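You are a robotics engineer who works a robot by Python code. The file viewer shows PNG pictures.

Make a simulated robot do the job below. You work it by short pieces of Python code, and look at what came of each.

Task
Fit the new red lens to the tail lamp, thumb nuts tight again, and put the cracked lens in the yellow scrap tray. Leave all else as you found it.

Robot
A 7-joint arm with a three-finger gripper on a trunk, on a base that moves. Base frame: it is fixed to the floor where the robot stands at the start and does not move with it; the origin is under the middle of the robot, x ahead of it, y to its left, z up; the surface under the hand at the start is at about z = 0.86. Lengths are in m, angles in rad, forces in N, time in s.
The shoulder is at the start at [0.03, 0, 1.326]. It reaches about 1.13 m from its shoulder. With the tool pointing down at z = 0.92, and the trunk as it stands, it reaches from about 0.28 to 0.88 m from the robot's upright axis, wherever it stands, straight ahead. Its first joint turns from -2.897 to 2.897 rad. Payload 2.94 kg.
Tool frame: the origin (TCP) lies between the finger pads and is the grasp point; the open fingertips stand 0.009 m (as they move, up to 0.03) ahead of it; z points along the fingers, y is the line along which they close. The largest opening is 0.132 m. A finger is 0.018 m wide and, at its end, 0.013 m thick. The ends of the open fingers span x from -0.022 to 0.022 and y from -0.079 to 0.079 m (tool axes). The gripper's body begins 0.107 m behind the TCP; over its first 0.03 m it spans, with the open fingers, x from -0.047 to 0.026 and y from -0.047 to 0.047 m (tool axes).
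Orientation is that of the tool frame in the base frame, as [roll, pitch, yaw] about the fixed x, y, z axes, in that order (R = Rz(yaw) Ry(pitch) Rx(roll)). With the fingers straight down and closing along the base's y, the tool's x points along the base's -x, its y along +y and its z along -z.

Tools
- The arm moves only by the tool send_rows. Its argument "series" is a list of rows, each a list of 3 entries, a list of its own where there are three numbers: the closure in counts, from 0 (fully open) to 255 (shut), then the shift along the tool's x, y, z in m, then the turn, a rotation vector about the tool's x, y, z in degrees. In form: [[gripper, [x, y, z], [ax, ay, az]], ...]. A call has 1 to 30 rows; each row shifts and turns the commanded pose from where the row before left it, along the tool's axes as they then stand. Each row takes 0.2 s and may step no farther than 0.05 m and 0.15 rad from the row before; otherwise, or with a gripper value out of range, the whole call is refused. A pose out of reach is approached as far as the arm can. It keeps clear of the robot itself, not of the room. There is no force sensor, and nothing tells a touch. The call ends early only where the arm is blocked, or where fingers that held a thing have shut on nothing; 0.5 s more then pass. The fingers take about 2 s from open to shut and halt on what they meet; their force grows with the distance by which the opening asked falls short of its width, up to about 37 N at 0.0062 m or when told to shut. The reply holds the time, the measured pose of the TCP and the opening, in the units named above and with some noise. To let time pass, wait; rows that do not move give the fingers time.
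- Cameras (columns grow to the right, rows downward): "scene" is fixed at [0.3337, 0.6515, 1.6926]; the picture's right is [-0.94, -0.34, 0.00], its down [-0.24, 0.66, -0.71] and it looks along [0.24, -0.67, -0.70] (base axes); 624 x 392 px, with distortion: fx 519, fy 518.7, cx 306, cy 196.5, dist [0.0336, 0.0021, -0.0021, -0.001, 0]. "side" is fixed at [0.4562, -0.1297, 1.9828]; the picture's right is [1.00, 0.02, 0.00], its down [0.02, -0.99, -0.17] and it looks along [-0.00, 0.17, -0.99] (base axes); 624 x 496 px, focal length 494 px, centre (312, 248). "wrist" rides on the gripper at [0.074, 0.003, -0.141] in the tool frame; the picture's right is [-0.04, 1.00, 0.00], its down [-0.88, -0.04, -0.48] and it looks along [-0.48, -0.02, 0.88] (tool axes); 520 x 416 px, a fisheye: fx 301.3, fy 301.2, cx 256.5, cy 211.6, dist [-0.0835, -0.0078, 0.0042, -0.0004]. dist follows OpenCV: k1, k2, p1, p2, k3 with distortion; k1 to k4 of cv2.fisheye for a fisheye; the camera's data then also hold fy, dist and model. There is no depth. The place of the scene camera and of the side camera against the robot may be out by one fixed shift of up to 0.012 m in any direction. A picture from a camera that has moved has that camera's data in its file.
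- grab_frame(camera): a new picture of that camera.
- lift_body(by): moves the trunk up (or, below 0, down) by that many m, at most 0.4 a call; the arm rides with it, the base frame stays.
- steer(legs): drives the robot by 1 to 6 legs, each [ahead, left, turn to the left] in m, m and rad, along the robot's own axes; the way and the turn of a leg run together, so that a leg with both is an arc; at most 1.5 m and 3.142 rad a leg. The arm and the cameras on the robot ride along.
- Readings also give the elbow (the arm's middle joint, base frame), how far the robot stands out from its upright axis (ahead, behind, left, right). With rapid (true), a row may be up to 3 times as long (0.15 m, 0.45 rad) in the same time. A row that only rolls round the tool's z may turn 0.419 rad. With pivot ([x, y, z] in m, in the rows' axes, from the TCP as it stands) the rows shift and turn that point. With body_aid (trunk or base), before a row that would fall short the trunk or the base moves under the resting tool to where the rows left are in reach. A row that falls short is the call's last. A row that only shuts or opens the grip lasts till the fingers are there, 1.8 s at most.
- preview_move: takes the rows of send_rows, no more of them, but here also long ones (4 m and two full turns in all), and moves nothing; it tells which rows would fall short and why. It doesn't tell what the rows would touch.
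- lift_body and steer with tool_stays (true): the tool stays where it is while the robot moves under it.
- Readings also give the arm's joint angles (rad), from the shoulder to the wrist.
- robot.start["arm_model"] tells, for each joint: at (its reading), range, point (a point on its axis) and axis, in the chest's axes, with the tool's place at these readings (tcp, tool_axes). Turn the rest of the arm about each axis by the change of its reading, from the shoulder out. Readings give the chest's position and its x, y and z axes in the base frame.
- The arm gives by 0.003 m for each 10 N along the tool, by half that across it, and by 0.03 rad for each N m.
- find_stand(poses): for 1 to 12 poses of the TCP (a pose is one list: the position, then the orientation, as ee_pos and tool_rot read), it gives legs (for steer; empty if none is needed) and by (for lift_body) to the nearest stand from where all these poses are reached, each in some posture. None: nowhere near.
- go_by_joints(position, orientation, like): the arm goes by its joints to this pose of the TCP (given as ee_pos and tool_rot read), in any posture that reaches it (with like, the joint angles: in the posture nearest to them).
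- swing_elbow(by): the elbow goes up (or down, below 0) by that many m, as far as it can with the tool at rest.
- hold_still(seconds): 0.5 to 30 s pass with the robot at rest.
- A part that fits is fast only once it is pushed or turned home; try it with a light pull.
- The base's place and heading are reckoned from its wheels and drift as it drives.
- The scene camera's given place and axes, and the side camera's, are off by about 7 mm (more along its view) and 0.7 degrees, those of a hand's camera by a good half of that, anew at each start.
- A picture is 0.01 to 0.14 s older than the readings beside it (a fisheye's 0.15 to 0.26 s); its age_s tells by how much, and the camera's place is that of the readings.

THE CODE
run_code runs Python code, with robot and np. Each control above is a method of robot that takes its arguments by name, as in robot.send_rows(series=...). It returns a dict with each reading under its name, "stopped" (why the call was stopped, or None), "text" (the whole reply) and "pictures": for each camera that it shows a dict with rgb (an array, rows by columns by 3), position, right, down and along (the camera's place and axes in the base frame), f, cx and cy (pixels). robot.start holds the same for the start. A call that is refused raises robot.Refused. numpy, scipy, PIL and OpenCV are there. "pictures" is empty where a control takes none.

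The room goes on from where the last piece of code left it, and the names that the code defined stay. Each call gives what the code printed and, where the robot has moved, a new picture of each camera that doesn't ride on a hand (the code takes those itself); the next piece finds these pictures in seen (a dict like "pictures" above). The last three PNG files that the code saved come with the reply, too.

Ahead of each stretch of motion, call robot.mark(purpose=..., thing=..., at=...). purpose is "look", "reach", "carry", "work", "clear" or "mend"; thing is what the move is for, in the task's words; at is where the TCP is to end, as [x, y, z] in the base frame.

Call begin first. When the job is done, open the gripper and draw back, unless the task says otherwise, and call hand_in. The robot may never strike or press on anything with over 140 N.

Request:
begin()

```text
The code runs in /workdir/runs/start0.
t: 0.0
ee_pos: [0.3196, -0.4193, 1.1241]
tool_rot: [3.141, 0.0, 3.141]
width: 0.132
joint angles: [0.97, 0.223, 0.435, 1.82, 0.002, 0.66, -0.97]
elbow: [0.1551, -0.1801, 1.6962]
trunk travel left (down, up): [-0.389, 0.151]
robot x, y, heading: [-0.0025, -0.0016, 0.004]
stands out: [0.383, 0.27, 0.27, 0.509]
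chest position: [0.0042, -0.0029, 1.3253]
chest axes: [[1.0, 0.0, -0.0027], [0.0, 1.0, 0.0022], [0.0027, -0.0022, 1.0]]
at 0 s; pictures: scene, side
```

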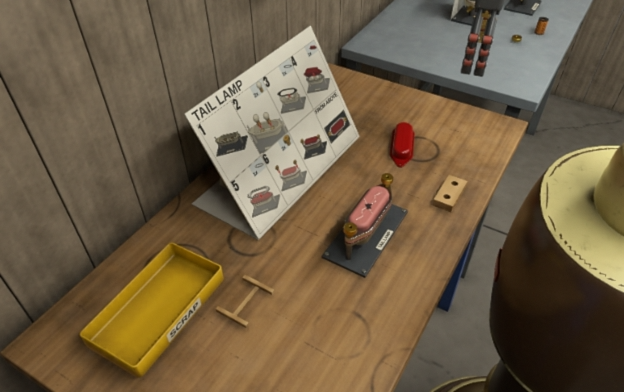

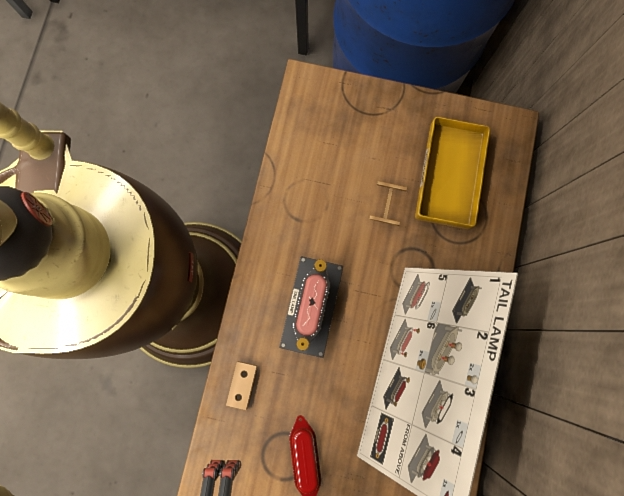

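```python
from PIL import Image
import cv2
print(robot.start.keys())
print(robot.start['arm_model'])
P={c:robot.grab_frame(camera=c)['pictures'][c] for c in ['scene','side','wrist']}
for c,p in P.items(): print(c,{k:v for k,v in p.items() if k!='rgb'})
def crop(p,box,s,name):
    im=Image.fromarray(p['rgb'] if isinstance(p,dict) else p).crop(box); im=im.resize((int(im.width*s),int(im.height*s)),Image.BICUBIC); im.save(name)
crop(P['scene'],(170,10,380,250),5,'a.png')
crop(P['side'],(345,255,530,496),5,'b.png')
crop(P['wrist'],(0,0,520,416),2,'c.png')
```

```text
dict_keys(['stopped', 'text', 't', 'ee_pos', 'tool_rot', 'width', 'joint angles', 'elbow', 'trunk travel left (down, up)', 'robot x, y, heading', 'stands out', 'chest position', 'chest axes', 'pictures', 'arm_model'])
{'at': [0.9704, 0.22375, 0.43546, 1.82108, 0.00105, 0.65921, -0.9711], 'range': [[-2.86234, 2.86234], [-1.46608, 2.05949], [-0.45379, 1.65806], [0.03491, 2.56563], [-2.86234, 2.86234], [-2.00713, 2.00713], [-3.00197, 3.00197]], 'point': [[0.0269, 0.0026, -0.1769], [0.0264, 0.003, 0.0011], [0.0539, -0.0375, 0.2193], [0.1494, -0.1773, 0.3712], [0.214, -0.2714, 0.2928], [0.312, -0.4141, 0.0719], [0.3123, -0.4144, 0.0019]], 'axis': [[0.0027, -0.0022, -1.0], [0.8251, 0.565, 0.001], [0.8251, 0.565, 0.001], [0.8251, 0.565, 0.001], [0.3491, -0.5084, -0.7872], [0.8255, 0.5644, 0.0016], [0.0043, -0.0036, -1.0]], 'slides': [False, False, False, False, False, False, False], 'tcp': [0.3131, -0.4151, -0.1961], 'tool_axes': [[-1.0, 0.0, -0.0043], [0.0, 1.0, -0.0036], [0.0043, -0.0036, -1.0]]}
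scene {'position': array([0.3337, 0.6515, 1.6926]), 'right': array([-0.9403, -0.3405,  0.    ]), 'down': array([-0.2394,  0.6611, -0.7111]), 'along': array([ 0.2421, -0.6686, -0.7031]), 'f': 519.0, 'cx': 306.0, 'cy': 196.5, 'fy': 518.7, 'dist': array([ 0.0336,  0.0021, -0.0021, -0.001 ,  0.    ]), 'model': 'radial', 'age_s': 0.056}
side {'position': array([ 0.4562, -0.1297,  1.9828]), 'right': array([0.9999, 0.0167, 0.    ]), 'down': array([ 0.0164, -0.9861, -0.1656]), 'along': array([-0.0028,  0.1655, -0.9862]), 'f': 494.2, 'cx': 312.0, 'cy': 248.0, 'age_s': 0.103}
wrist {'position': array([ 0.2449, -0.4173,  1.265 ]), 'right': array([4.260e-02, 9.991e-01, 2.000e-04]), 'down': array([ 0.8787, -0.0376,  0.4758]), 'along': array([ 0.4754, -0.0201, -0.8795]), 'f': 301.3, 'cx': 256.5, 'cy': 211.6, 'fy': 301.2, 'dist': array([-0.0835, -0.0078,  0.0042, -0.0004]), 'model': 'fisheye', 'age_s': 0.24}
at 0 s; pictures: a.png, b.png, c.png
```

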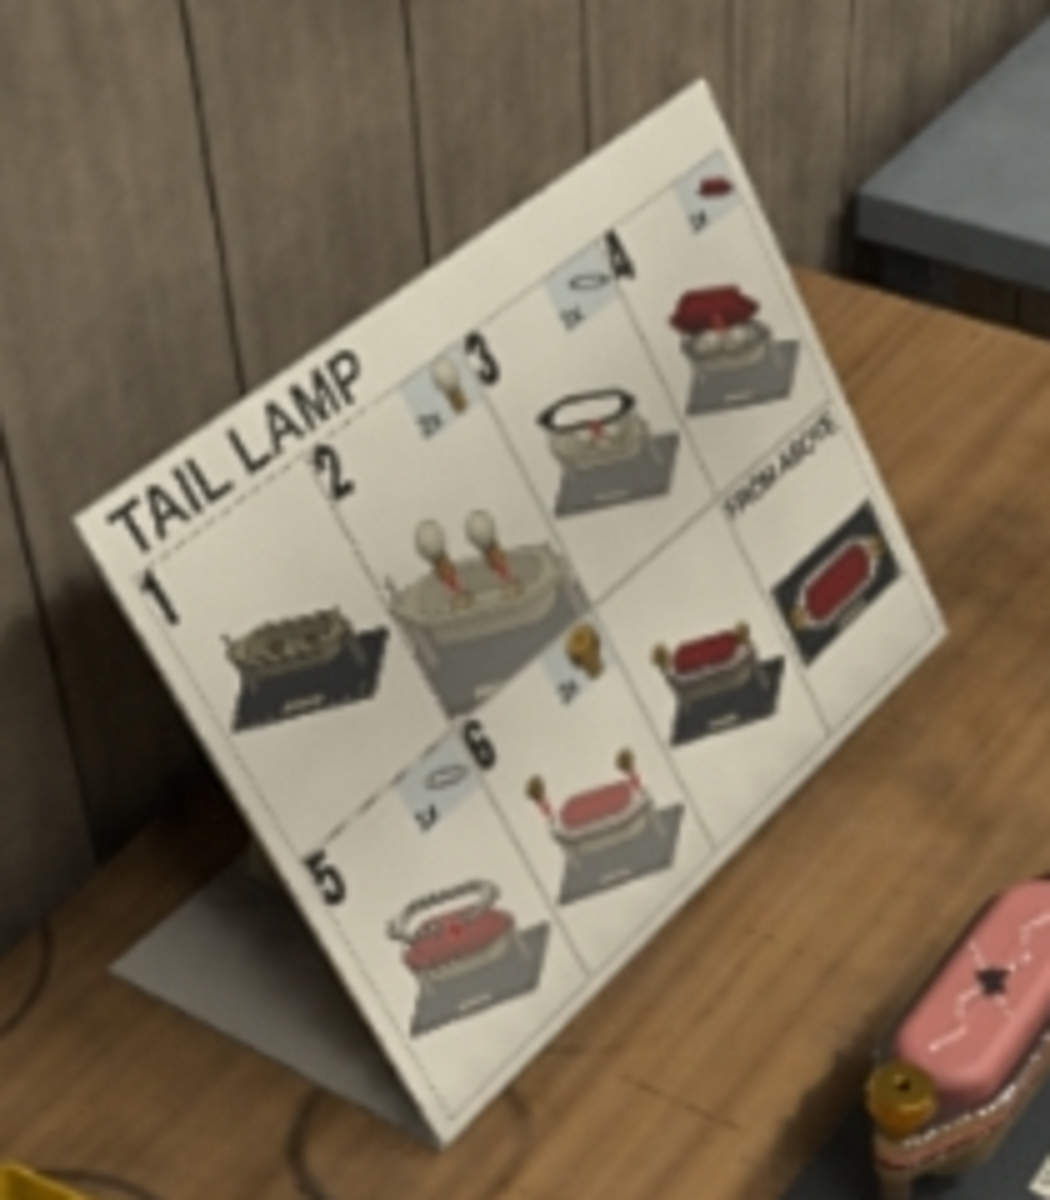

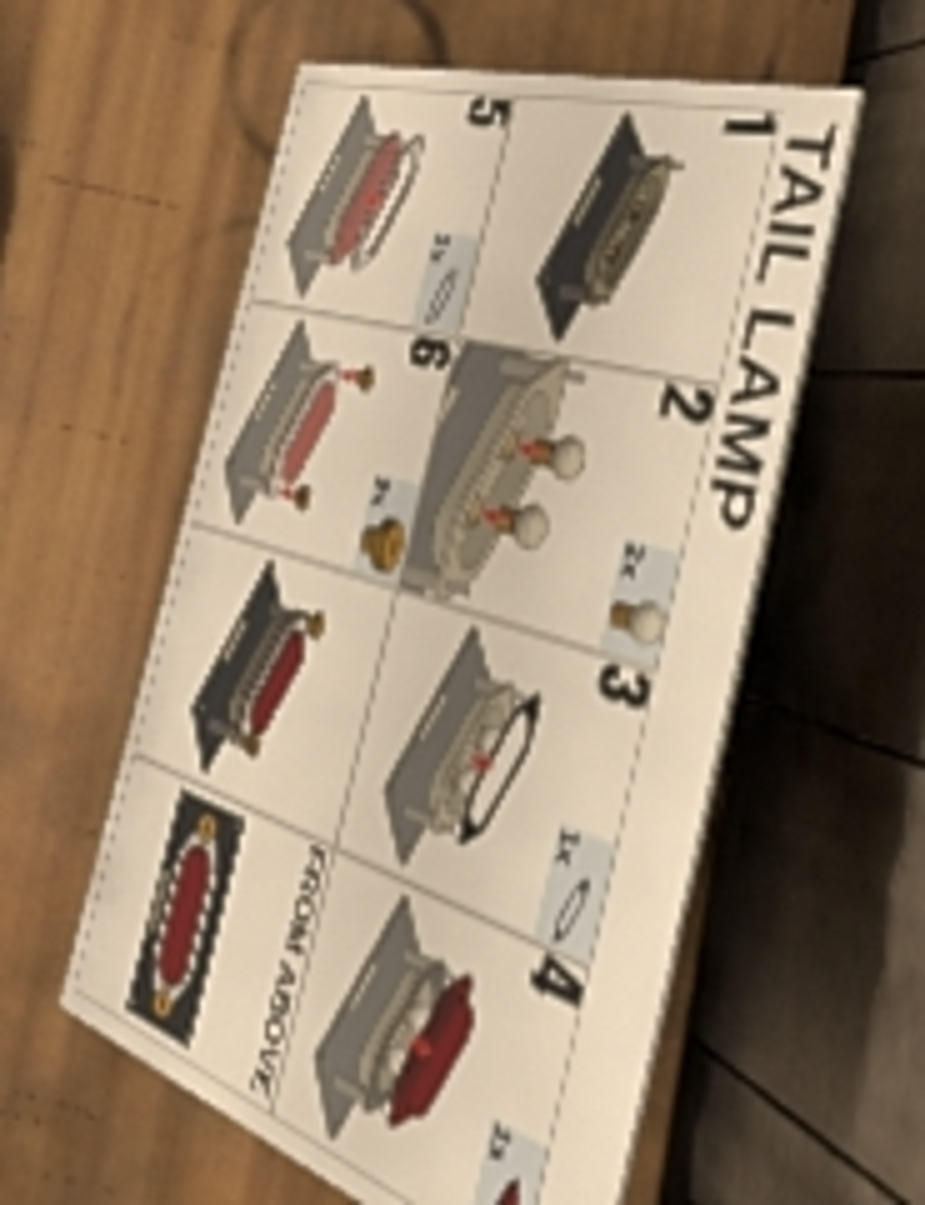

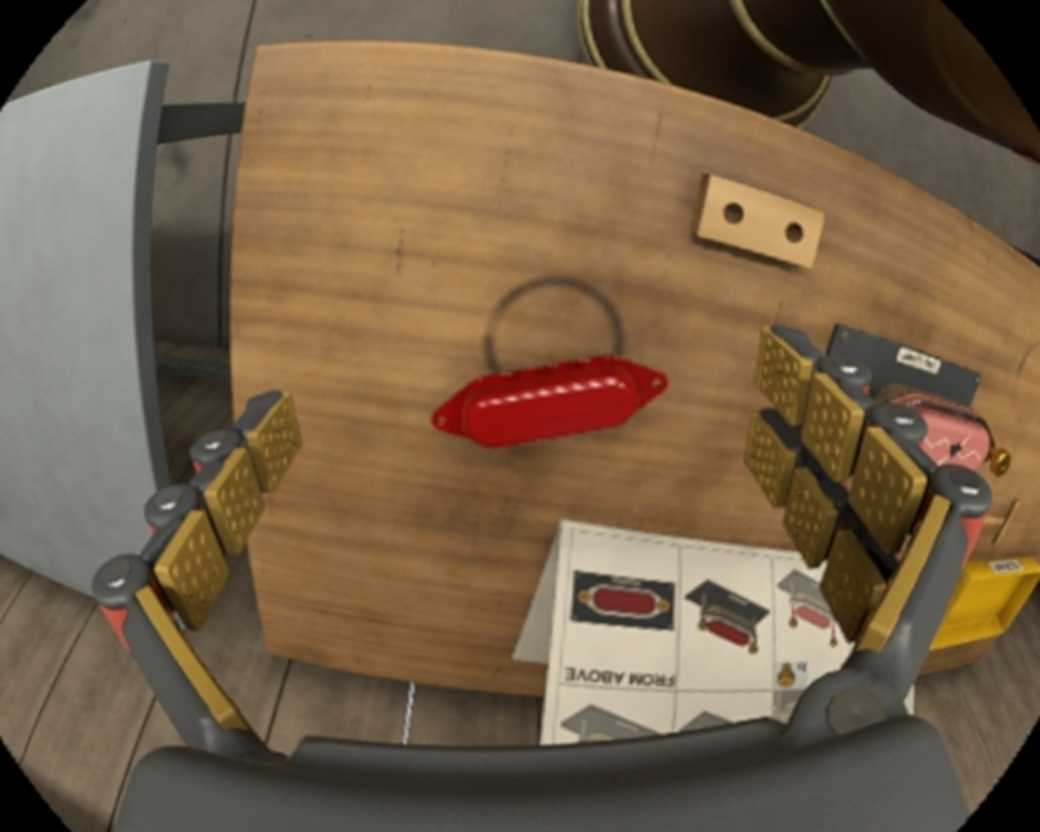

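```python
def avg(cam,n=8):
    ps=[robot.grab_frame(camera=cam)['pictures'][cam] for i in range(n)]
    p=dict(ps[-1]); p['rgb']=np.mean([q['rgb'] for q in ps],0).round().astype(np.uint8)
    for k in ['position','right','down','along']: p[k]=np.mean([q[k] for q in ps],0)
    return p
P={c:avg(c) for c in ['scene','side','wrist']}
P0=dict(P)
crop(P['scene'],(305,110,480,285),6,'a.png')
crop(P['side'],(215,245,365,496),5,'b.png')
crop(P['scene'],(70,230,290,385),5,'c.png')
```

```text
at 0 s; pictures: a.png, b.png, c.png
```

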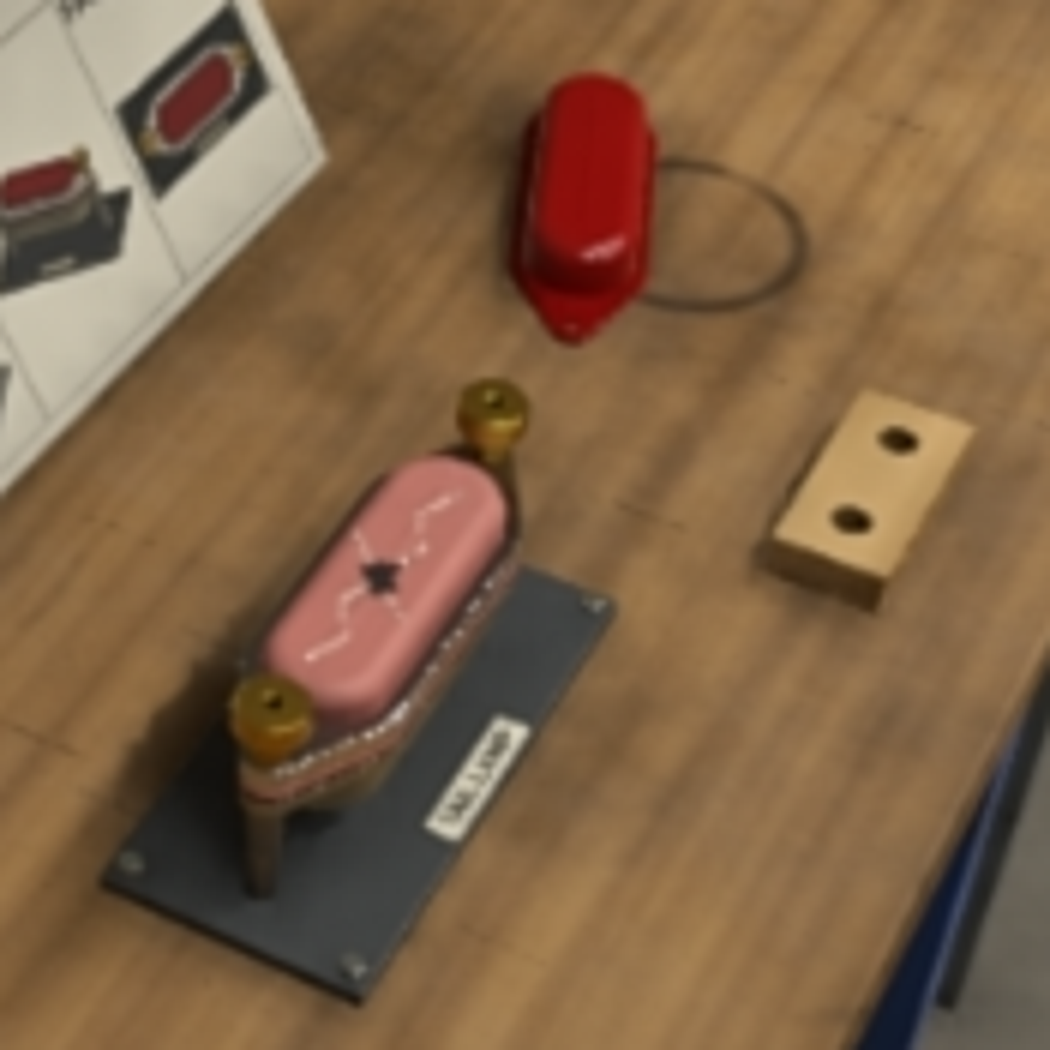

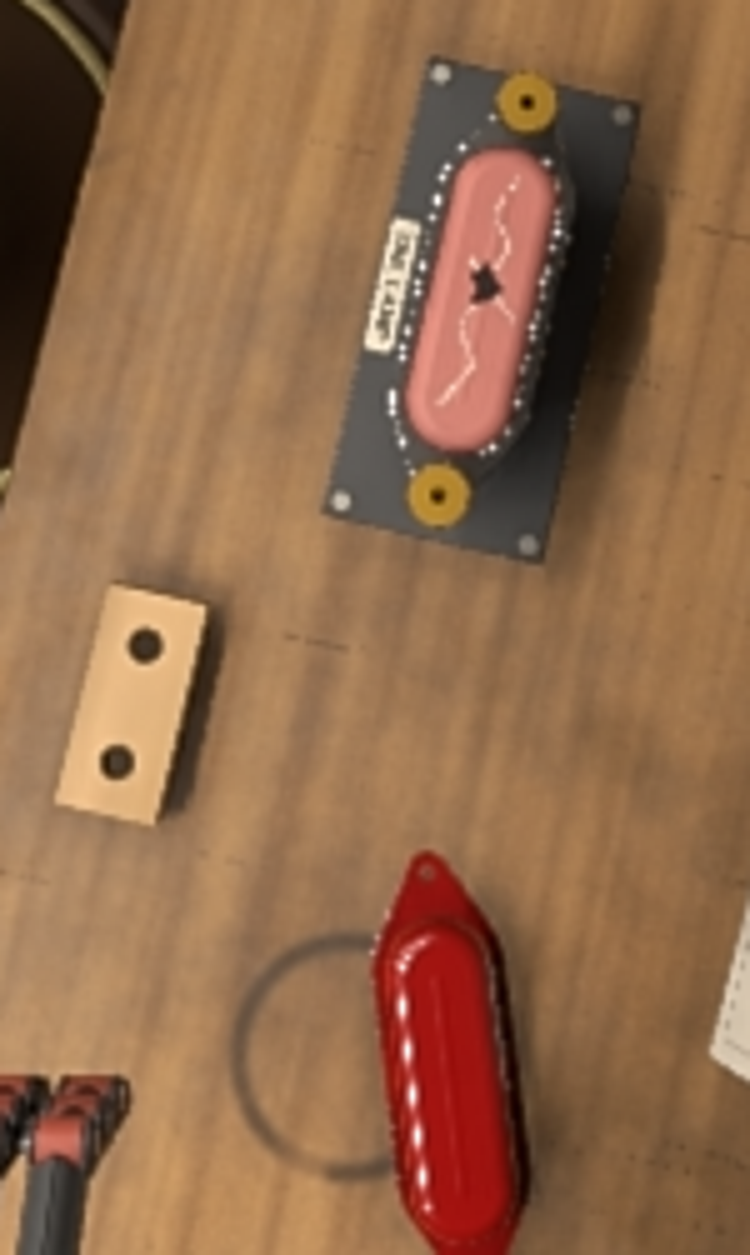

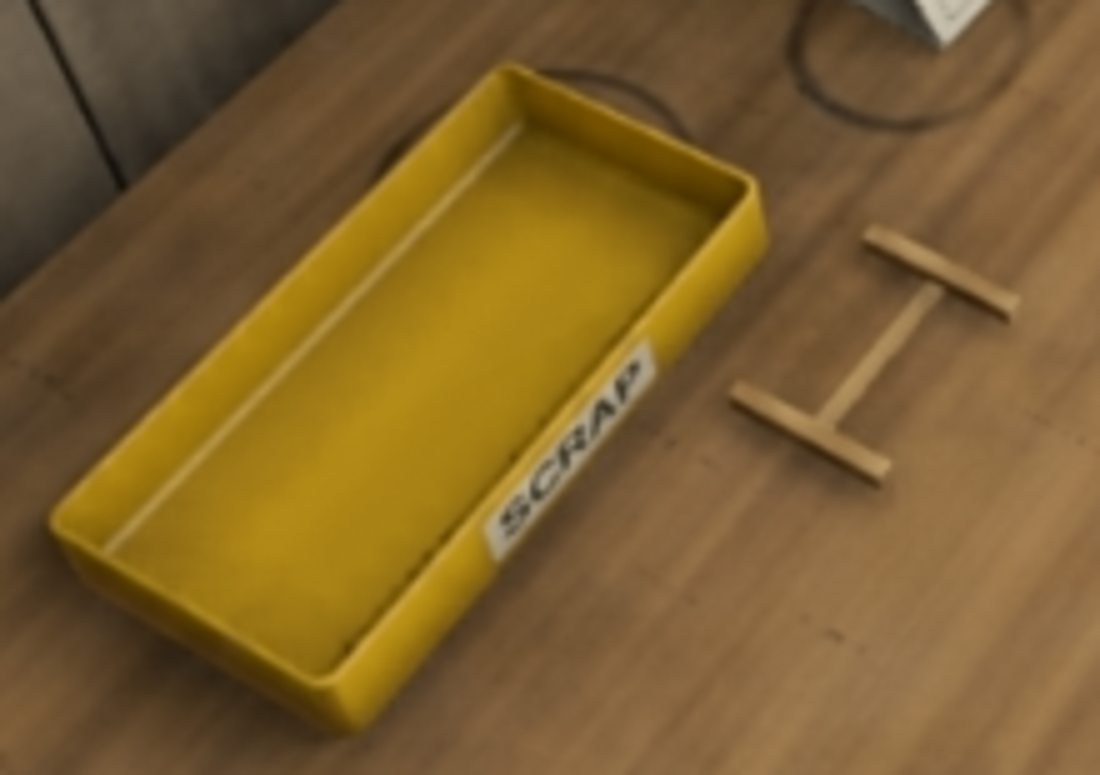

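```python
from scipy.spatial.transform import Rotation as Ro
from scipy.optimize import least_squares
np.set_printoptions(precision=4,suppress=True,linewidth=150)
def Kof(p): return np.array([[p['f'],0,p['cx']],[0,p.get('fy',p['f']),p['cy']],[0,0,1.]])
def Rc(p):
    M=np.array([p['right'],p['down'],p['along']]).T
    u,s,v=np.linalg.svd(M); return u@v
def ray(p,uv):
    uv=np.array(uv,float).reshape(-1,1,2)
    if p.get('model')=='fisheye': n=cv2.fisheye.undistortPoints(uv,Kof(p),np.array(p['dist']))
    else: n=cv2.undistortPoints(uv,Kof(p),np.array(p.get('dist',np.zeros(5))))
    n=n.reshape(-1,2); d=np.c_[n,np.ones(len(n))]@Rc(p).T
    d/=np.linalg.norm(d,axis=1)[:,None]
    return d[0] if len(d)==1 else d
def proj(p,X):
    X=np.atleast_2d(X); c=(X-p['position'])@Rc(p)
    if p.get('model')=='fisheye':
        r=np.hypot(c[:,0],c[:,1]); th=np.arctan2(r,c[:,2]); k=p['dist']
        td=th*(1+k[0]*th**2+k[1]*th**4+k[2]*th**6+k[3]*th**8)
        n=c[:,:2]*(td/np.maximum(r,1e-9))[:,None]
        o=n*[p['f'],p['fy']]+[p['cx'],p['cy']]
    else:
        o=cv2.projectPoints(c,np.zeros(3),np.zeros(3),Kof(p),np.array(p.get('dist',np.zeros(5))))[0].reshape(-1,2)
    return o[0] if len(o)==1 else o
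def onz(p,uv,z):
    d=ray(p,uv); return p['position']+d*(z-p['position'][2])/d[2]
def tri(obs):
    A=np.zeros((3,3));b=np.zeros(3)
    for p,uv in obs:
        d=ray(p,uv);M=np.eye(3)-np.outer(d,d);A+=M;b+=M@p['position']
    X=np.linalg.solve(A,b)
    r=least_squares(lambda X:np.concatenate([proj(p,X)-uv for p,uv in obs]),X)
    return r.x,r.fun
def uc(box,s,u,v): return np.array([box[0]+(u+.5)/s-.5,box[1]+(v+.5)/s-.5])
sc=lambda u,v:(P0['scene'],uc((305,110),6,u,v))
sd=lambda u,v:(P0['side'],uc((215,245),5,u,v))
wr=lambda u,v:(P0['wrist'],uc((0,0),2,u,v))
F={'nutA':[sc(492,400),sd(438,495)],'nutB':[sc(273,703),sd(527,102),wr(1003,461)],
'h1':[sc(852,519),sd(145,645),wr(794,232)],'h2':[sc(898,440),sd(117,762),wr(733,213)],
'lensh':[sc(571,328),sd(427,871),wr(657,382)],'crack':[sc(381,578),sd(485,285),wr(956,448)],
's1':[sc(595,603),sd(341,500),wr(841,337)],'s2':[sc(353,966),sd(441,74)],'s3':[sc(130,860),sd(622,114)],
'b1':[sc(868,391),sd(157,824),wr(698,235)],'b2':[sc(974,429),sd(55,801),wr(709,175)],'b3':[sc(886,579),sd(113,584),wr(824,211)],'b4':[sc(775,536),sd(207,605),wr(812,267)]}
for k,o in F.items(): print(k,*tri(o), tri(o[:2])[0])
crop(P['side'],(355,105,505,240),7,'a.png')
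crop(P['wrist'],(330,70,520,300),5,'b.png')
crop(P['scene'],(330,165,410,265),11,'c.png')
```

```text
nutA [ 0.442  -0.1545  0.9648] [ 2.6359  0.3421  2.6032 -0.3346] [ 0.442  -0.1545  0.9648]
nutB [0.472  0.0067 0.9604] [ 3.3189  2.1849  0.6896 -0.2167 -1.0083  3.1271] [0.475  0.0065 0.9644]
h1 [ 0.3112 -0.2238  0.8823] [ 3.7963  1.6496  0.7157  0.2957 -0.3838  2.3321] [ 0.3151 -0.2224  0.8869]
h2 [ 0.301  -0.2727  0.8822] [ 4.0269  1.641   0.6974  0.1914 -0.3521  2.3285] [ 0.3052 -0.2714  0.8866]
lensh [ 0.4351 -0.3177  0.8611] [ 3.2152  1.7729  0.8641 -0.4108 -0.54    1.7698] [ 0.4378 -0.3172  0.8654]
crack [ 0.4561 -0.0678  0.952 ] [ 3.2723  1.5395  0.8421 -0.835  -1.1604  2.2767] [ 0.4589 -0.0689  0.9535]
s1 [ 0.3943 -0.1619  0.869 ] [2.6419 1.6257 1.0088 0.6344 0.0195 1.5823] [ 0.3965 -0.1599  0.8747]
s2 [0.4364 0.0302 0.876 ] [ 1.4066  0.195   1.6428 -0.2308] [0.4364 0.0302 0.876 ]
s3 [0.5183 0.0134 0.8766] [ 1.4363  0.248   1.6069 -0.2898] [0.5183 0.0134 0.8766]
b1 [ 0.3177 -0.2976  0.8811] [ 3.169   1.4855  0.0816 -0.0745 -0.421   2.098 ] [ 0.3215 -0.297   0.8848]
b2 [ 0.2752 -0.29    0.8812] [ 3.8833  1.4993  0.8176  0.499  -0.1222  2.1207] [ 0.2792 -0.288   0.8859]
b3 [ 0.2944 -0.1983  0.8808] [ 3.9659  1.7579 -0.0229  0.2669 -0.6703  3.1046] [ 0.2994 -0.1972  0.8852]
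b4 [ 0.3367 -0.206   0.8815] [ 3.5813  1.6785  0.4165  0.0263 -0.5816  2.447 ] [ 0.3406 -0.2052  0.8855]
at 0 s; pictures: a.png, b.png, c.png
```

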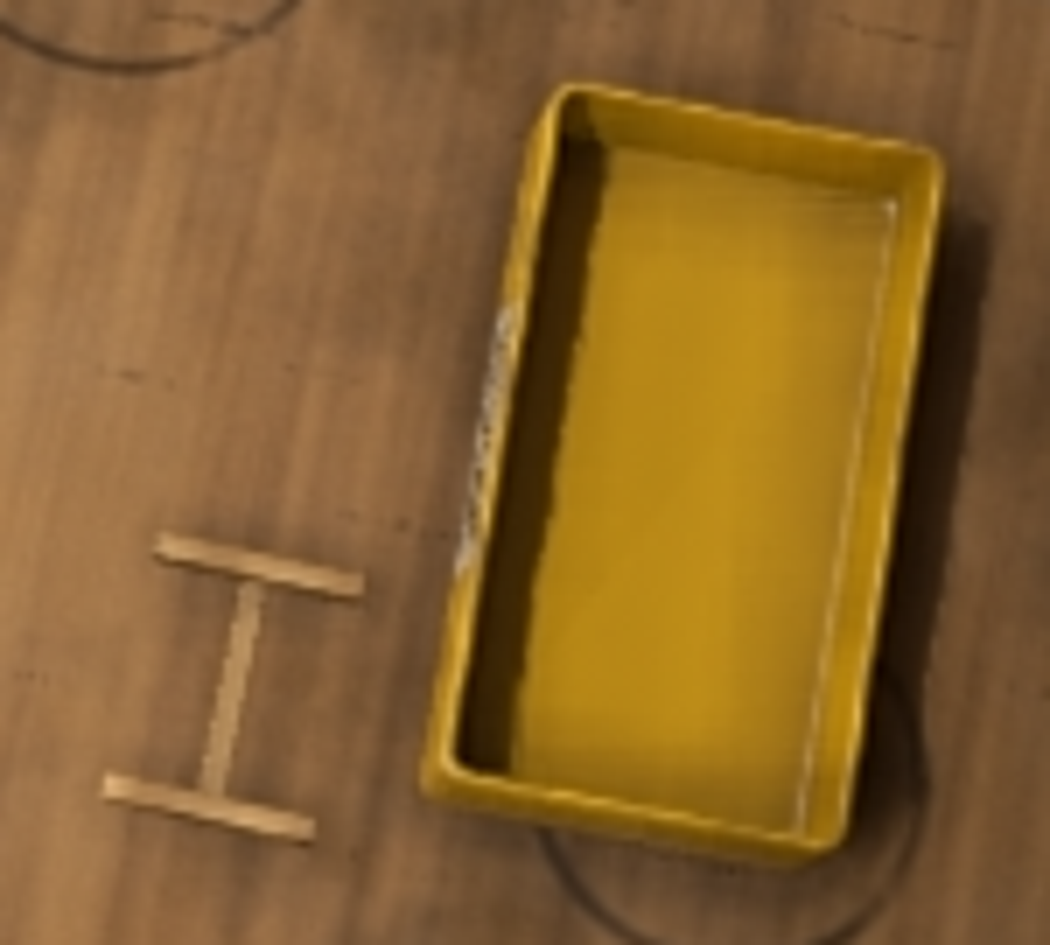

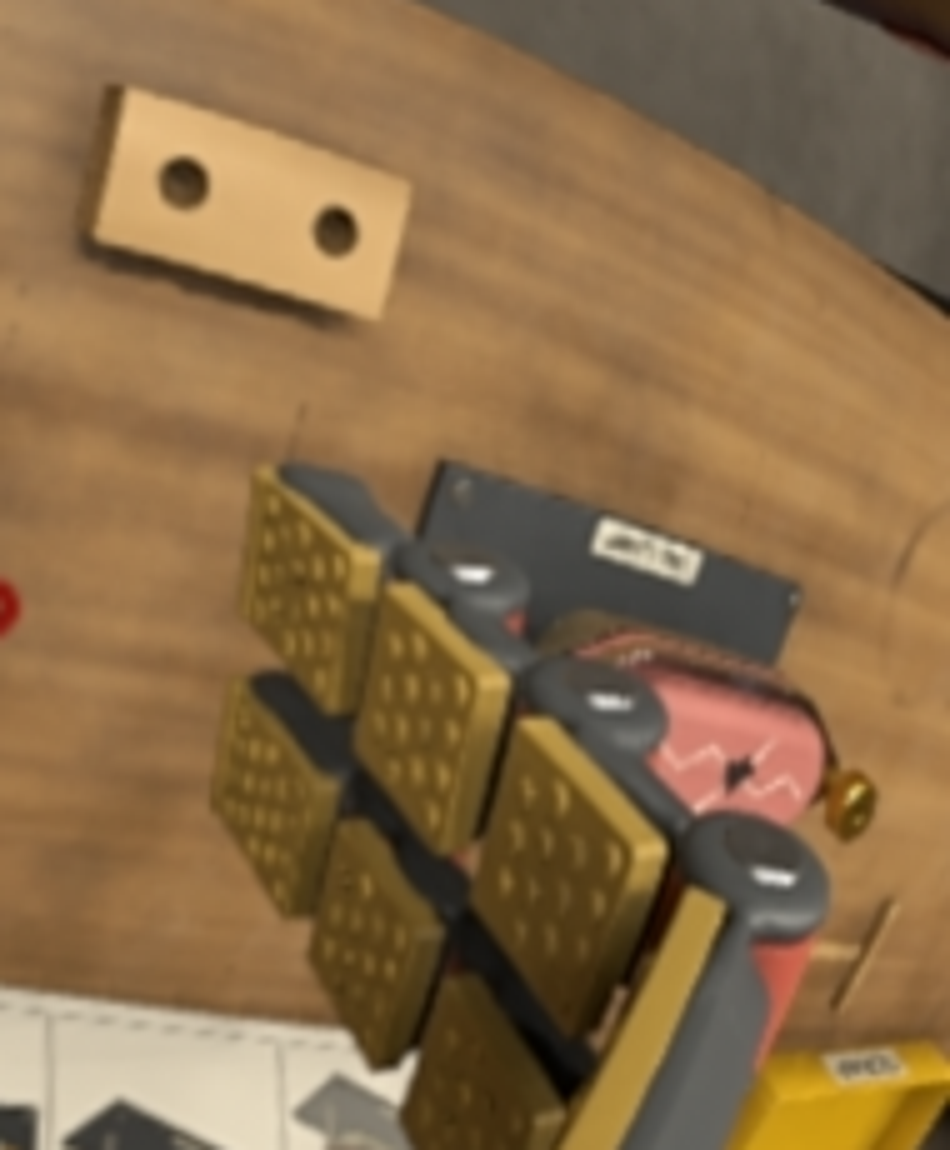

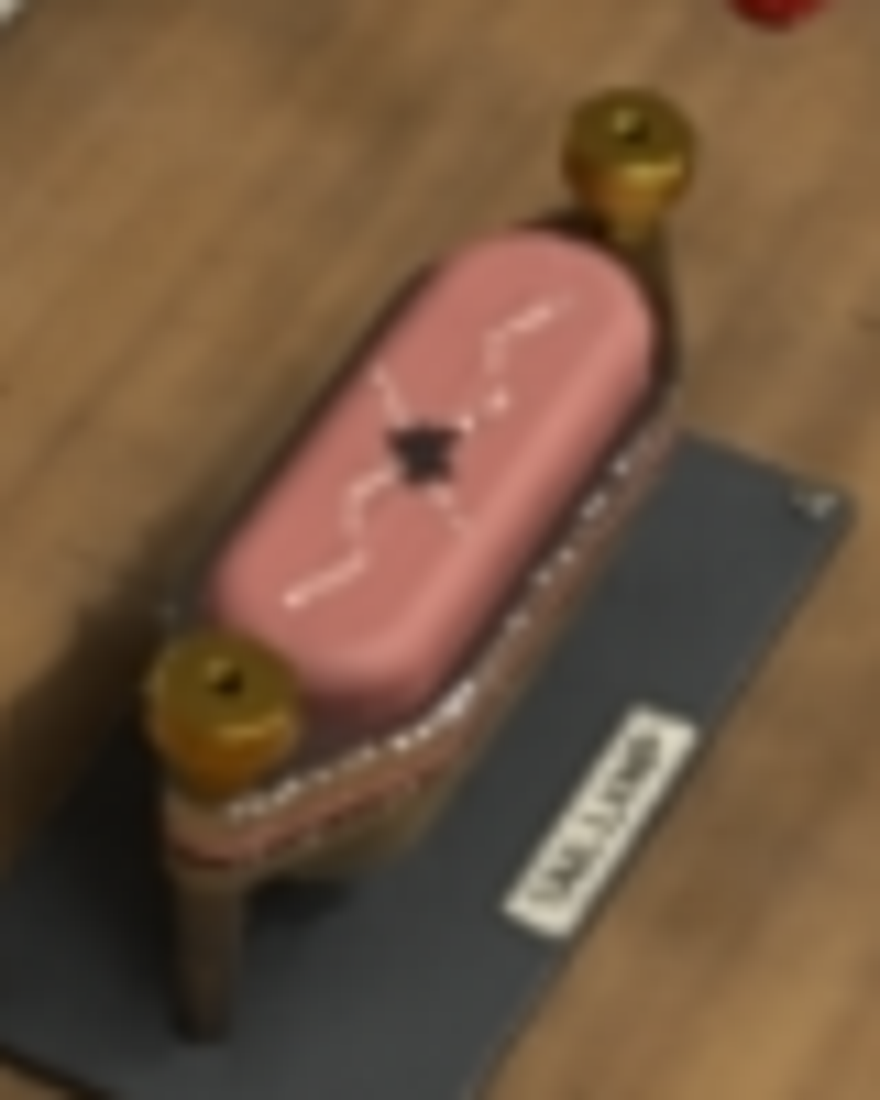

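```python
rs=[robot.grab_frame(camera='wrist') for i in range(6)]
print(rs[0]['text'])
for r in rs: print(r.get('t'),r.get('ee_pos'),r.get('tool_rot'),r.get('width'),r['pictures']['wrist']['position'],r['pictures']['wrist']['along'])
def Rpsi(psi): return Ro.from_euler('xyz',[np.pi,0,np.pi+np.radians(psi)])
print(robot.preview_move(series=[[100,[-0.12,0.264,0.06],[0,0,90]],[100,[0,0,0.0],[0,0,95]],[100,[0,0,0.08],[0,0,0]],[100,[0,0,0],[0,0,-165]],[100,[0,0,0],[0,0,-165]]]))
```

```text
taken
None None None None [ 0.2449 -0.4173  1.265 ] [ 0.4754 -0.0201 -0.8795]
None None None None [ 0.2449 -0.4173  1.265 ] [ 0.4754 -0.0201 -0.8795]
None None None None [ 0.2449 -0.4173  1.265 ] [ 0.4754 -0.0201 -0.8795]
None None None None [ 0.2449 -0.4173  1.265 ] [ 0.4754 -0.0201 -0.8795]
None None None None [ 0.2449 -0.4173  1.265 ] [ 0.4754 -0.0201 -0.8795]
None None None None [ 0.2449 -0.4173  1.265 ] [ 0.4754 -0.0201 -0.8795]
{'stopped': None, 'text': 'every row is in reach', 'every row is in reach': '', 'pictures': {}}
at 0 s; pictures: scene, side
```

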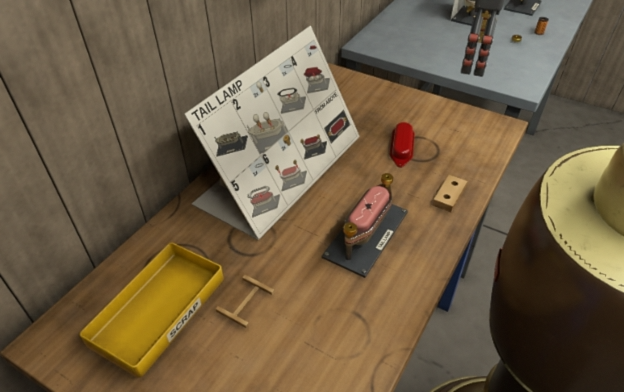

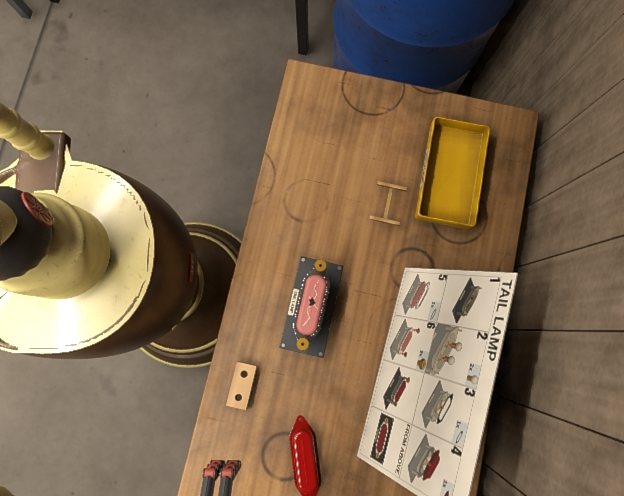

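```python
S,D=P0['scene'],P0['side']
print('sheet top',tri([(S,(184.4,113)),(D,(517.3,272.6))]))
print('sheet b1',tri([(S,(258.4,239)),(D,(404.7,267.6))]))
print('sheet b2',tri([(S,(359,136)),(D,(356.8,455.2)),wr(561,521)]))
sc2=lambda u,v:(S,uc((70,230),5,u,v)); sd2=lambda u,v:(D,uc((355,105),7,u,v))
G={'t1':[sc2(506,66),sd2(838,848)],'t2':[sc2(753,179),sd2(445,770)],'t3':[sc2(327,686),sd2(562,89)],'t4':[sc2(52,522),sd2(937,153)],
'r1':[sc2(871,232),sd2(314,828)],'r2':[sc2(1015,303),sd2(105,784)],'r3':[sc2(886,467),sd2(156,544)],'r4':[sc2(736,389),sd2(363,584)]}
for k,o in G.items(): print(k,*tri(o))
print(onz(S,(310.5,25.6),1.09))
```

```text
sheet top (array([ 0.816 , -0.0222,  1.1213]), array([ 1.0408,  0.3428,  0.9434, -0.3585]))
sheet b1 (array([0.6674, 0.0169, 0.8643]), array([ 0.9446,  0.2209,  1.0113, -0.2571]))
sheet b2 (array([ 0.5597, -0.3907,  0.8619]), array([ 2.3678,  1.2087,  1.3465, -0.256 , -0.226 ,  0.7897]))
t1 [0.817  0.1096 0.8957] [ 0.0244  0.0076  0.0265 -0.0093]
t2 [0.6928 0.1323 0.9035] [ 1.2348  0.3229  1.4211 -0.4084]
t3 [0.7322 0.3634 0.9028] [-0.2126 -0.0666 -0.2957  0.1023]
t4 [0.8545 0.3428 0.9018] [-0.6668 -0.245  -0.873   0.3608]
r1 [0.6543 0.1191 0.8716] [ 0.4354  0.1045  0.5055 -0.1319]
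r2 [0.5869 0.1325 0.8744] [ 0.9874  0.2099  1.1851 -0.2699]
r3 [0.6035 0.2142 0.8753] [ 0.758   0.1733  0.9679 -0.2386]
r4 [0.6708 0.2018 0.873 ] [ 0.2366  0.0608  0.2922 -0.082 ]
[ 0.734  -0.4869  1.09  ]
at 0 s; pictures: none, as the robot has not moved
```

```python
class St: pass
C=St(); C.p=np.array(robot.start['ee_pos'],float); C.psi=0.; C.g=0; C.r=robot.start
LOG=[]
def show(r):
    R=Ro.from_euler('xyz',r['tool_rot']); e=(R*Rpsi(C.psi).inv()).as_rotvec()
    print('t',r['t'],'stop',r['stopped'],'pos',np.array(r['ee_pos']),'err mm',np.round((np.array(r['ee_pos'])-C.p)*1e3,1),'psi',round(C.psi,1),'roterr deg',np.round(np.degrees(e),2),'w',r['width'],'q',r['joint angles'])
def send(poses,**kw):
    # poses: list of (p,psi,g)
    r=None
    for i in range(0,len(poses),30):
        rows=[];p,psi=C.p.copy(),C.psi
        for q,ps,g in poses[i:i+30]:
            d=Rpsi(psi).inv().apply(np.array(q)-p)
            rows.append([int(round(g)),[float(x) for x in d],[0.,0.,float(-(ps-psi))]])
            p,psi=np.array(q,float),ps
        r=robot.send_rows(series=rows,**kw)
        C.p,C.psi,C.g,C.r=p,psi,g,r
        LOG.append((C.p.copy(),C.psi,C.g,{k:v for k,v in r.items() if k!='pictures'}))
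        show(r)
        if r['stopped']: print(r['text']); raise RuntimeError('stopped')
    return r
def seg(p0,psi0,g0,p,psi,g,step=0.04,astep=8.4,n=None):
    p0=np.array(p0,float);p=np.array(p,float)
    if n is None: n=int(max(1,np.ceil(np.linalg.norm(p-p0)/step-1e-9),np.ceil(abs(psi-psi0)/astep-1e-9)))
    return [(p0+(p-p0)*k/n,psi0+(psi-psi0)*k/n,g0+(g-g0)*k/n) for k in range(1,n+1)]
def go(*wps):
    # each wp: dict(p,psi,g,step,astep,n)
    poses=[];cur=(C.p,C.psi,C.g)
    for w in wps:
        w=dict(w); nx=(np.array(w.pop('p',cur[0]),float),w.pop('psi',cur[1]),w.pop('g',cur[2]))
        poses+=seg(*cur,*nx,**w); cur=nx
    return send(poses)
W={}
def snap(name,s=2,n=5):
    p=avg('wrist',n); p['ee']=np.array(C.r['ee_pos']); p['rot']=np.array(C.r['tool_rot']); p['cp']=C.p.copy(); p['psi']=C.psi; p['w']=C.r['width']; W[name]=p
    crop(p,(0,0,520,416),s,'w.png'); return p
snap('0')
robot.mark(purpose='reach',thing='near thumb nut',at=[0.440,-0.155,0.985])
r=go(dict(p=[0.385,-0.275,1.085],psi=-84,g=130))
snap('1'); print(r['text'])
```

```text
t 3.3 stop None pos [ 0.3856 -0.2752  1.0856] err mm [ 0.6 -0.2  0.6] psi -84.0 roterr deg [-0.25  0.18  0.14] w 0.0648 q [0.658, 0.152, 0.522, 1.953, -0.005, 0.513, 0.81]
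t: 3.3
ee_pos: [0.3856, -0.2752, 1.0856]
tool_rot: [-3.138, 0.004, 1.678]
width: 0.0648
joint angles: [0.658, 0.152, 0.522, 1.953, -0.005, 0.513, 0.81]
elbow: [0.1925, -0.1262, 1.694]
joints allow a turn about the tool's z of: [2.094, -3.665]
trunk travel left (down, up): [-0.389, 0.151]
robot x, y, heading: [-0.0025, -0.0016, 0.004]
stands out: [0.453, 0.27, 0.27, 0.339]
chest position: [0.0038, -0.0027, 1.3245]
chest axes: [[1.0, 0.0, -0.0031], [0.0, 1.0, 0.0011], [0.0031, -0.0011, 1.0]]
at 3 s; pictures: scene, side, w.png
```

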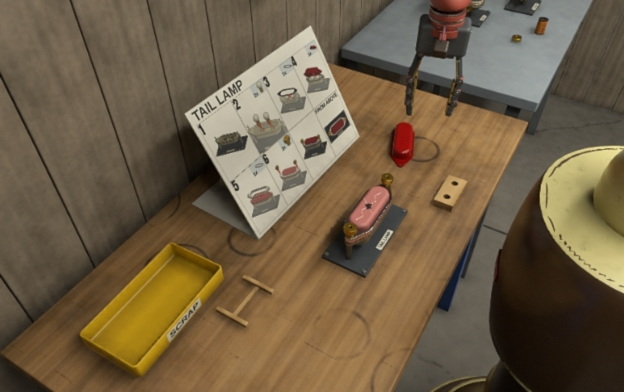

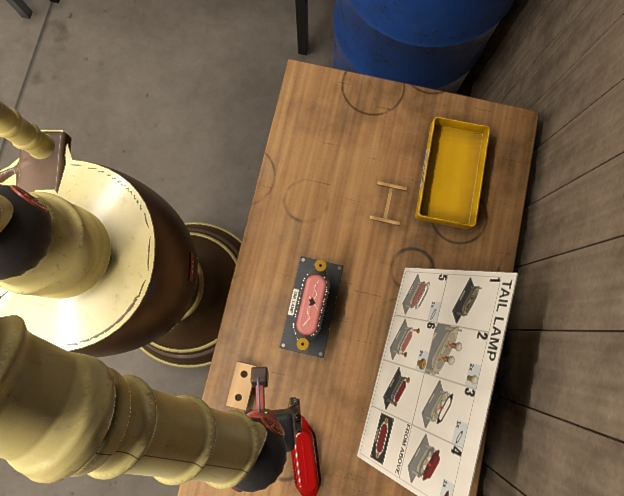

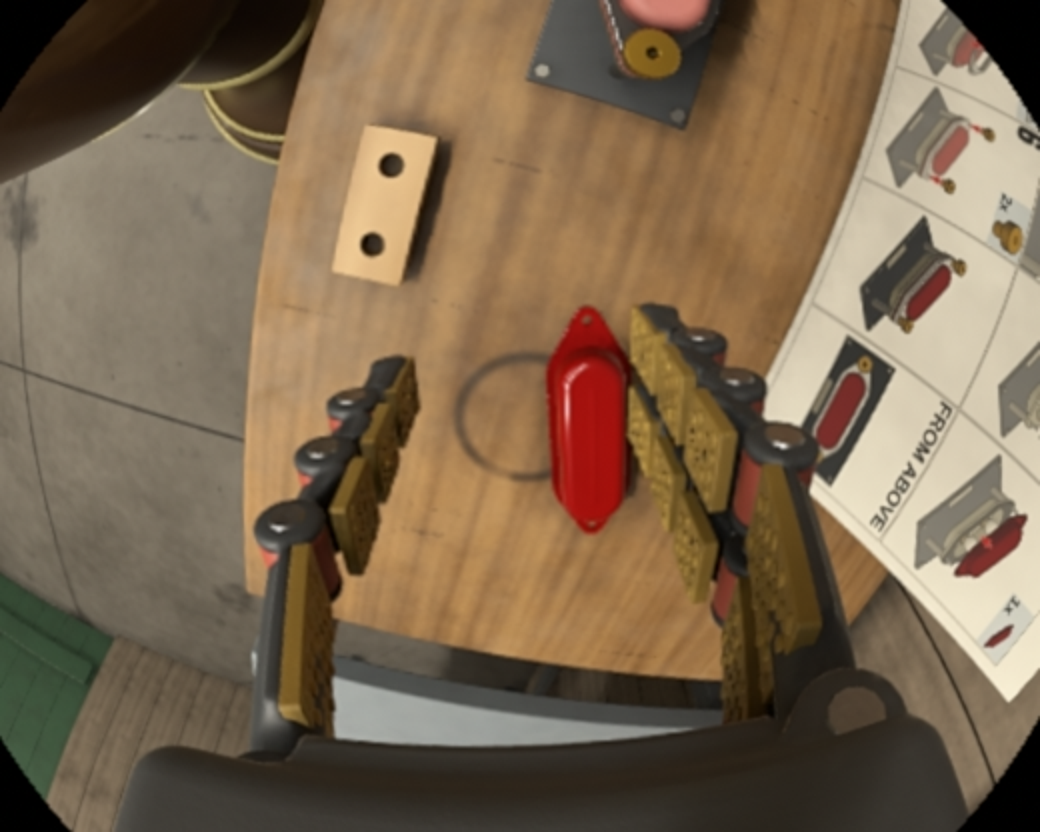

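```python
E={}
E['1']={c:avg(c,5) for c in ['scene','side']}
r=go(dict(p=[0.438,-0.157,1.025],psi=-184,g=165))
snap('2'); print(r['text'])
E['2']={c:avg(c,5) for c in ['scene','side']}
crop(E['2']['scene'],(305,70,480,285),5,'a.png')
```

```text
t 6.8 stop None pos [ 0.4376 -0.1566  1.027 ] err mm [-0.4  0.4  2. ] psi -184.0 roterr deg [0.15 0.05 0.05] w 0.0461 q [0.372, 0.22, 0.602, 1.939, 0.005, 0.379, 2.834]
t: 6.8
ee_pos: [0.4376, -0.1566, 1.027]
tool_rot: [-3.139, 0.001, -0.069]
width: 0.0461
joint angles: [0.372, 0.22, 0.602, 1.939, 0.005, 0.379, 2.834]
elbow: [0.2521, -0.0852, 1.6664]
joints allow a turn about the tool's z of: [0.175, -5.76]
trunk travel left (down, up): [-0.389, 0.151]
robot x, y, heading: [-0.0025, -0.0016, 0.004]
stands out: [0.534, 0.27, 0.271, 0.27]
chest position: [0.0056, 0.0002, 1.3246]
chest axes: [[1.0, 0.0, -0.0038], [0.0, 1.0, 0.0004], [0.0038, -0.0004, 1.0]]
at 7 s; pictures: scene, side, w.png, a.png
```

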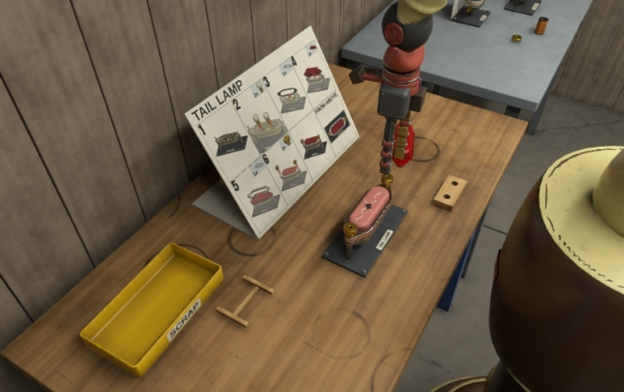

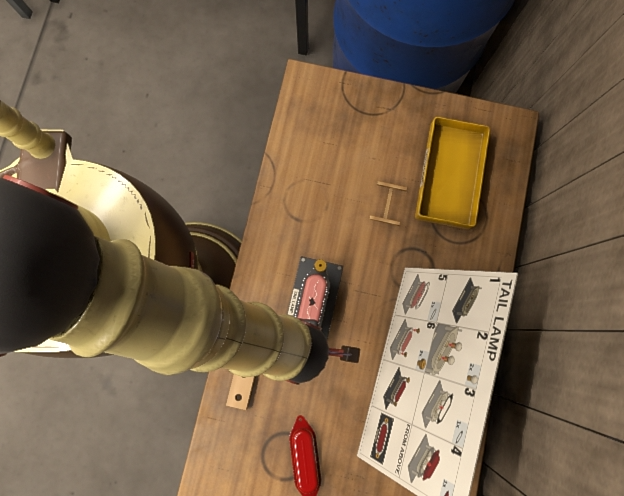

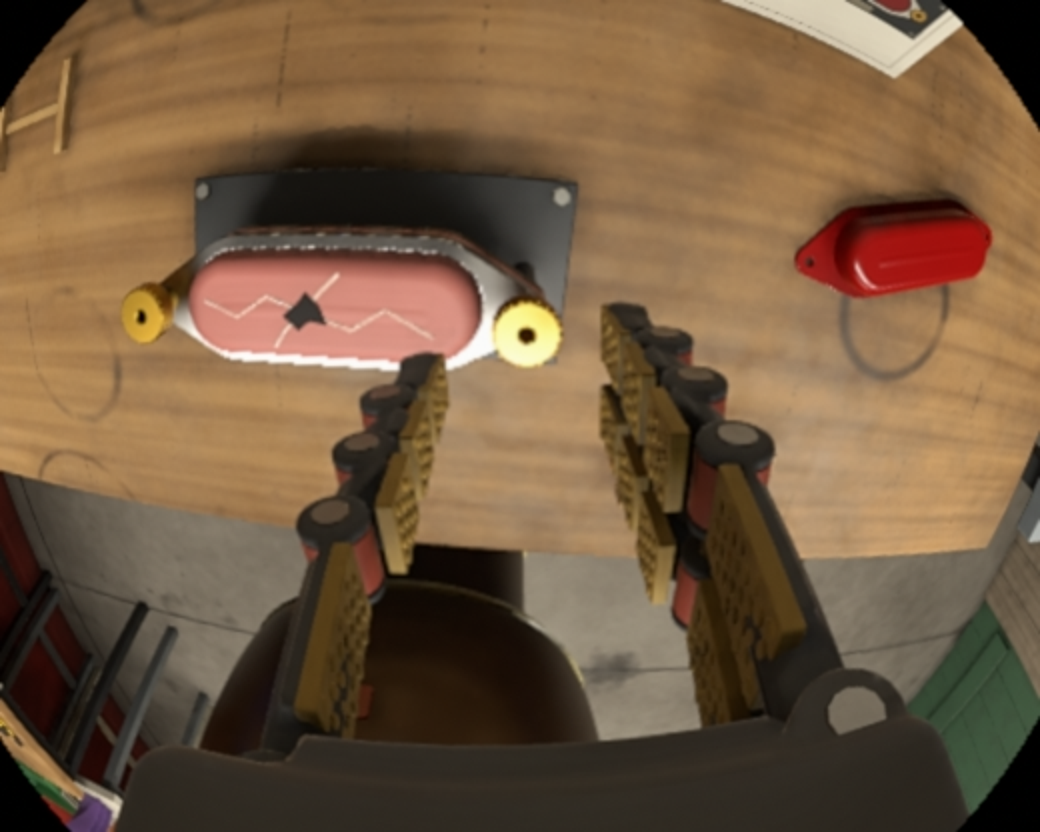

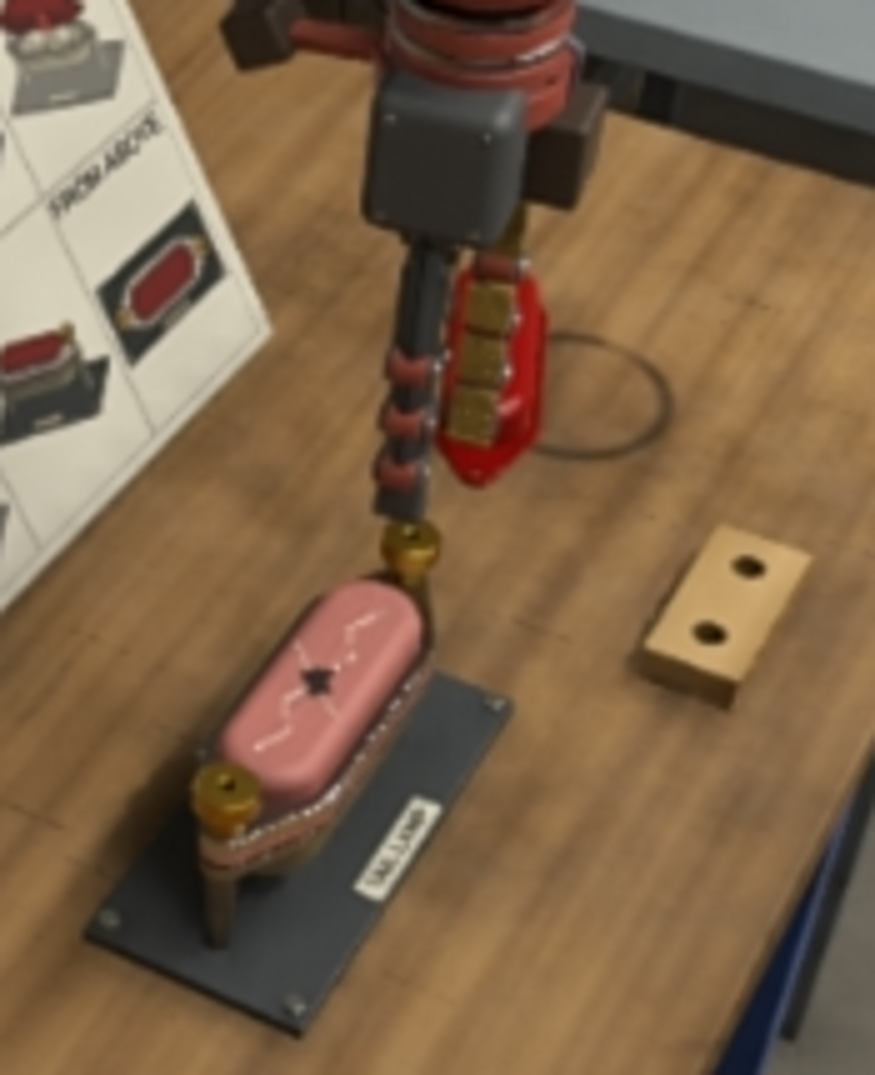

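```python
for k,p in W.items():
    R=Ro.from_euler('xyz',p['rot'])
    print(k,R.inv().apply(p['position']-p['ee']),R.inv().apply(p['along']),R.inv().apply(p['right']),'| cmd',Rpsi(p['psi']).inv().apply(p['position']-p['cp']),Rpsi(p['psi']).inv().apply(p['along']),Rpsi(p['psi']).inv().apply(p['right']))
crop(W['2'],(50,70,350,230),5,'a.png')
crop(W['1'],(155,0,375,275),4,'b.png')
crop(W['2'],(380,20,520,200),6,'c.png')
```

```text
0 [ 0.0747  0.002  -0.1409] [-0.4754 -0.0203  0.8795] [-0.042   0.9991  0.0004] | cmd [ 0.0747  0.002  -0.1409] [-0.4754 -0.0201  0.8795] [-0.0426  0.9991 -0.0002]
1 [ 0.075   0.0027 -0.1428] [-0.4743 -0.0197  0.8802] [-0.0426  0.9991 -0.0006] | cmd [ 0.0753  0.0036 -0.1431] [-0.4779 -0.0217  0.8782] [-0.0402  0.9992  0.0028]
2 [ 0.0731  0.0035 -0.1406] [-0.4764 -0.0201  0.8789] [-0.0449  0.9991 -0.0015] | cmd [ 0.0728  0.0034 -0.1425] [-0.4773 -0.022   0.8784] [-0.0441  0.9991  0.001 ]
at 7 s; pictures: a.png, b.png, c.png
```

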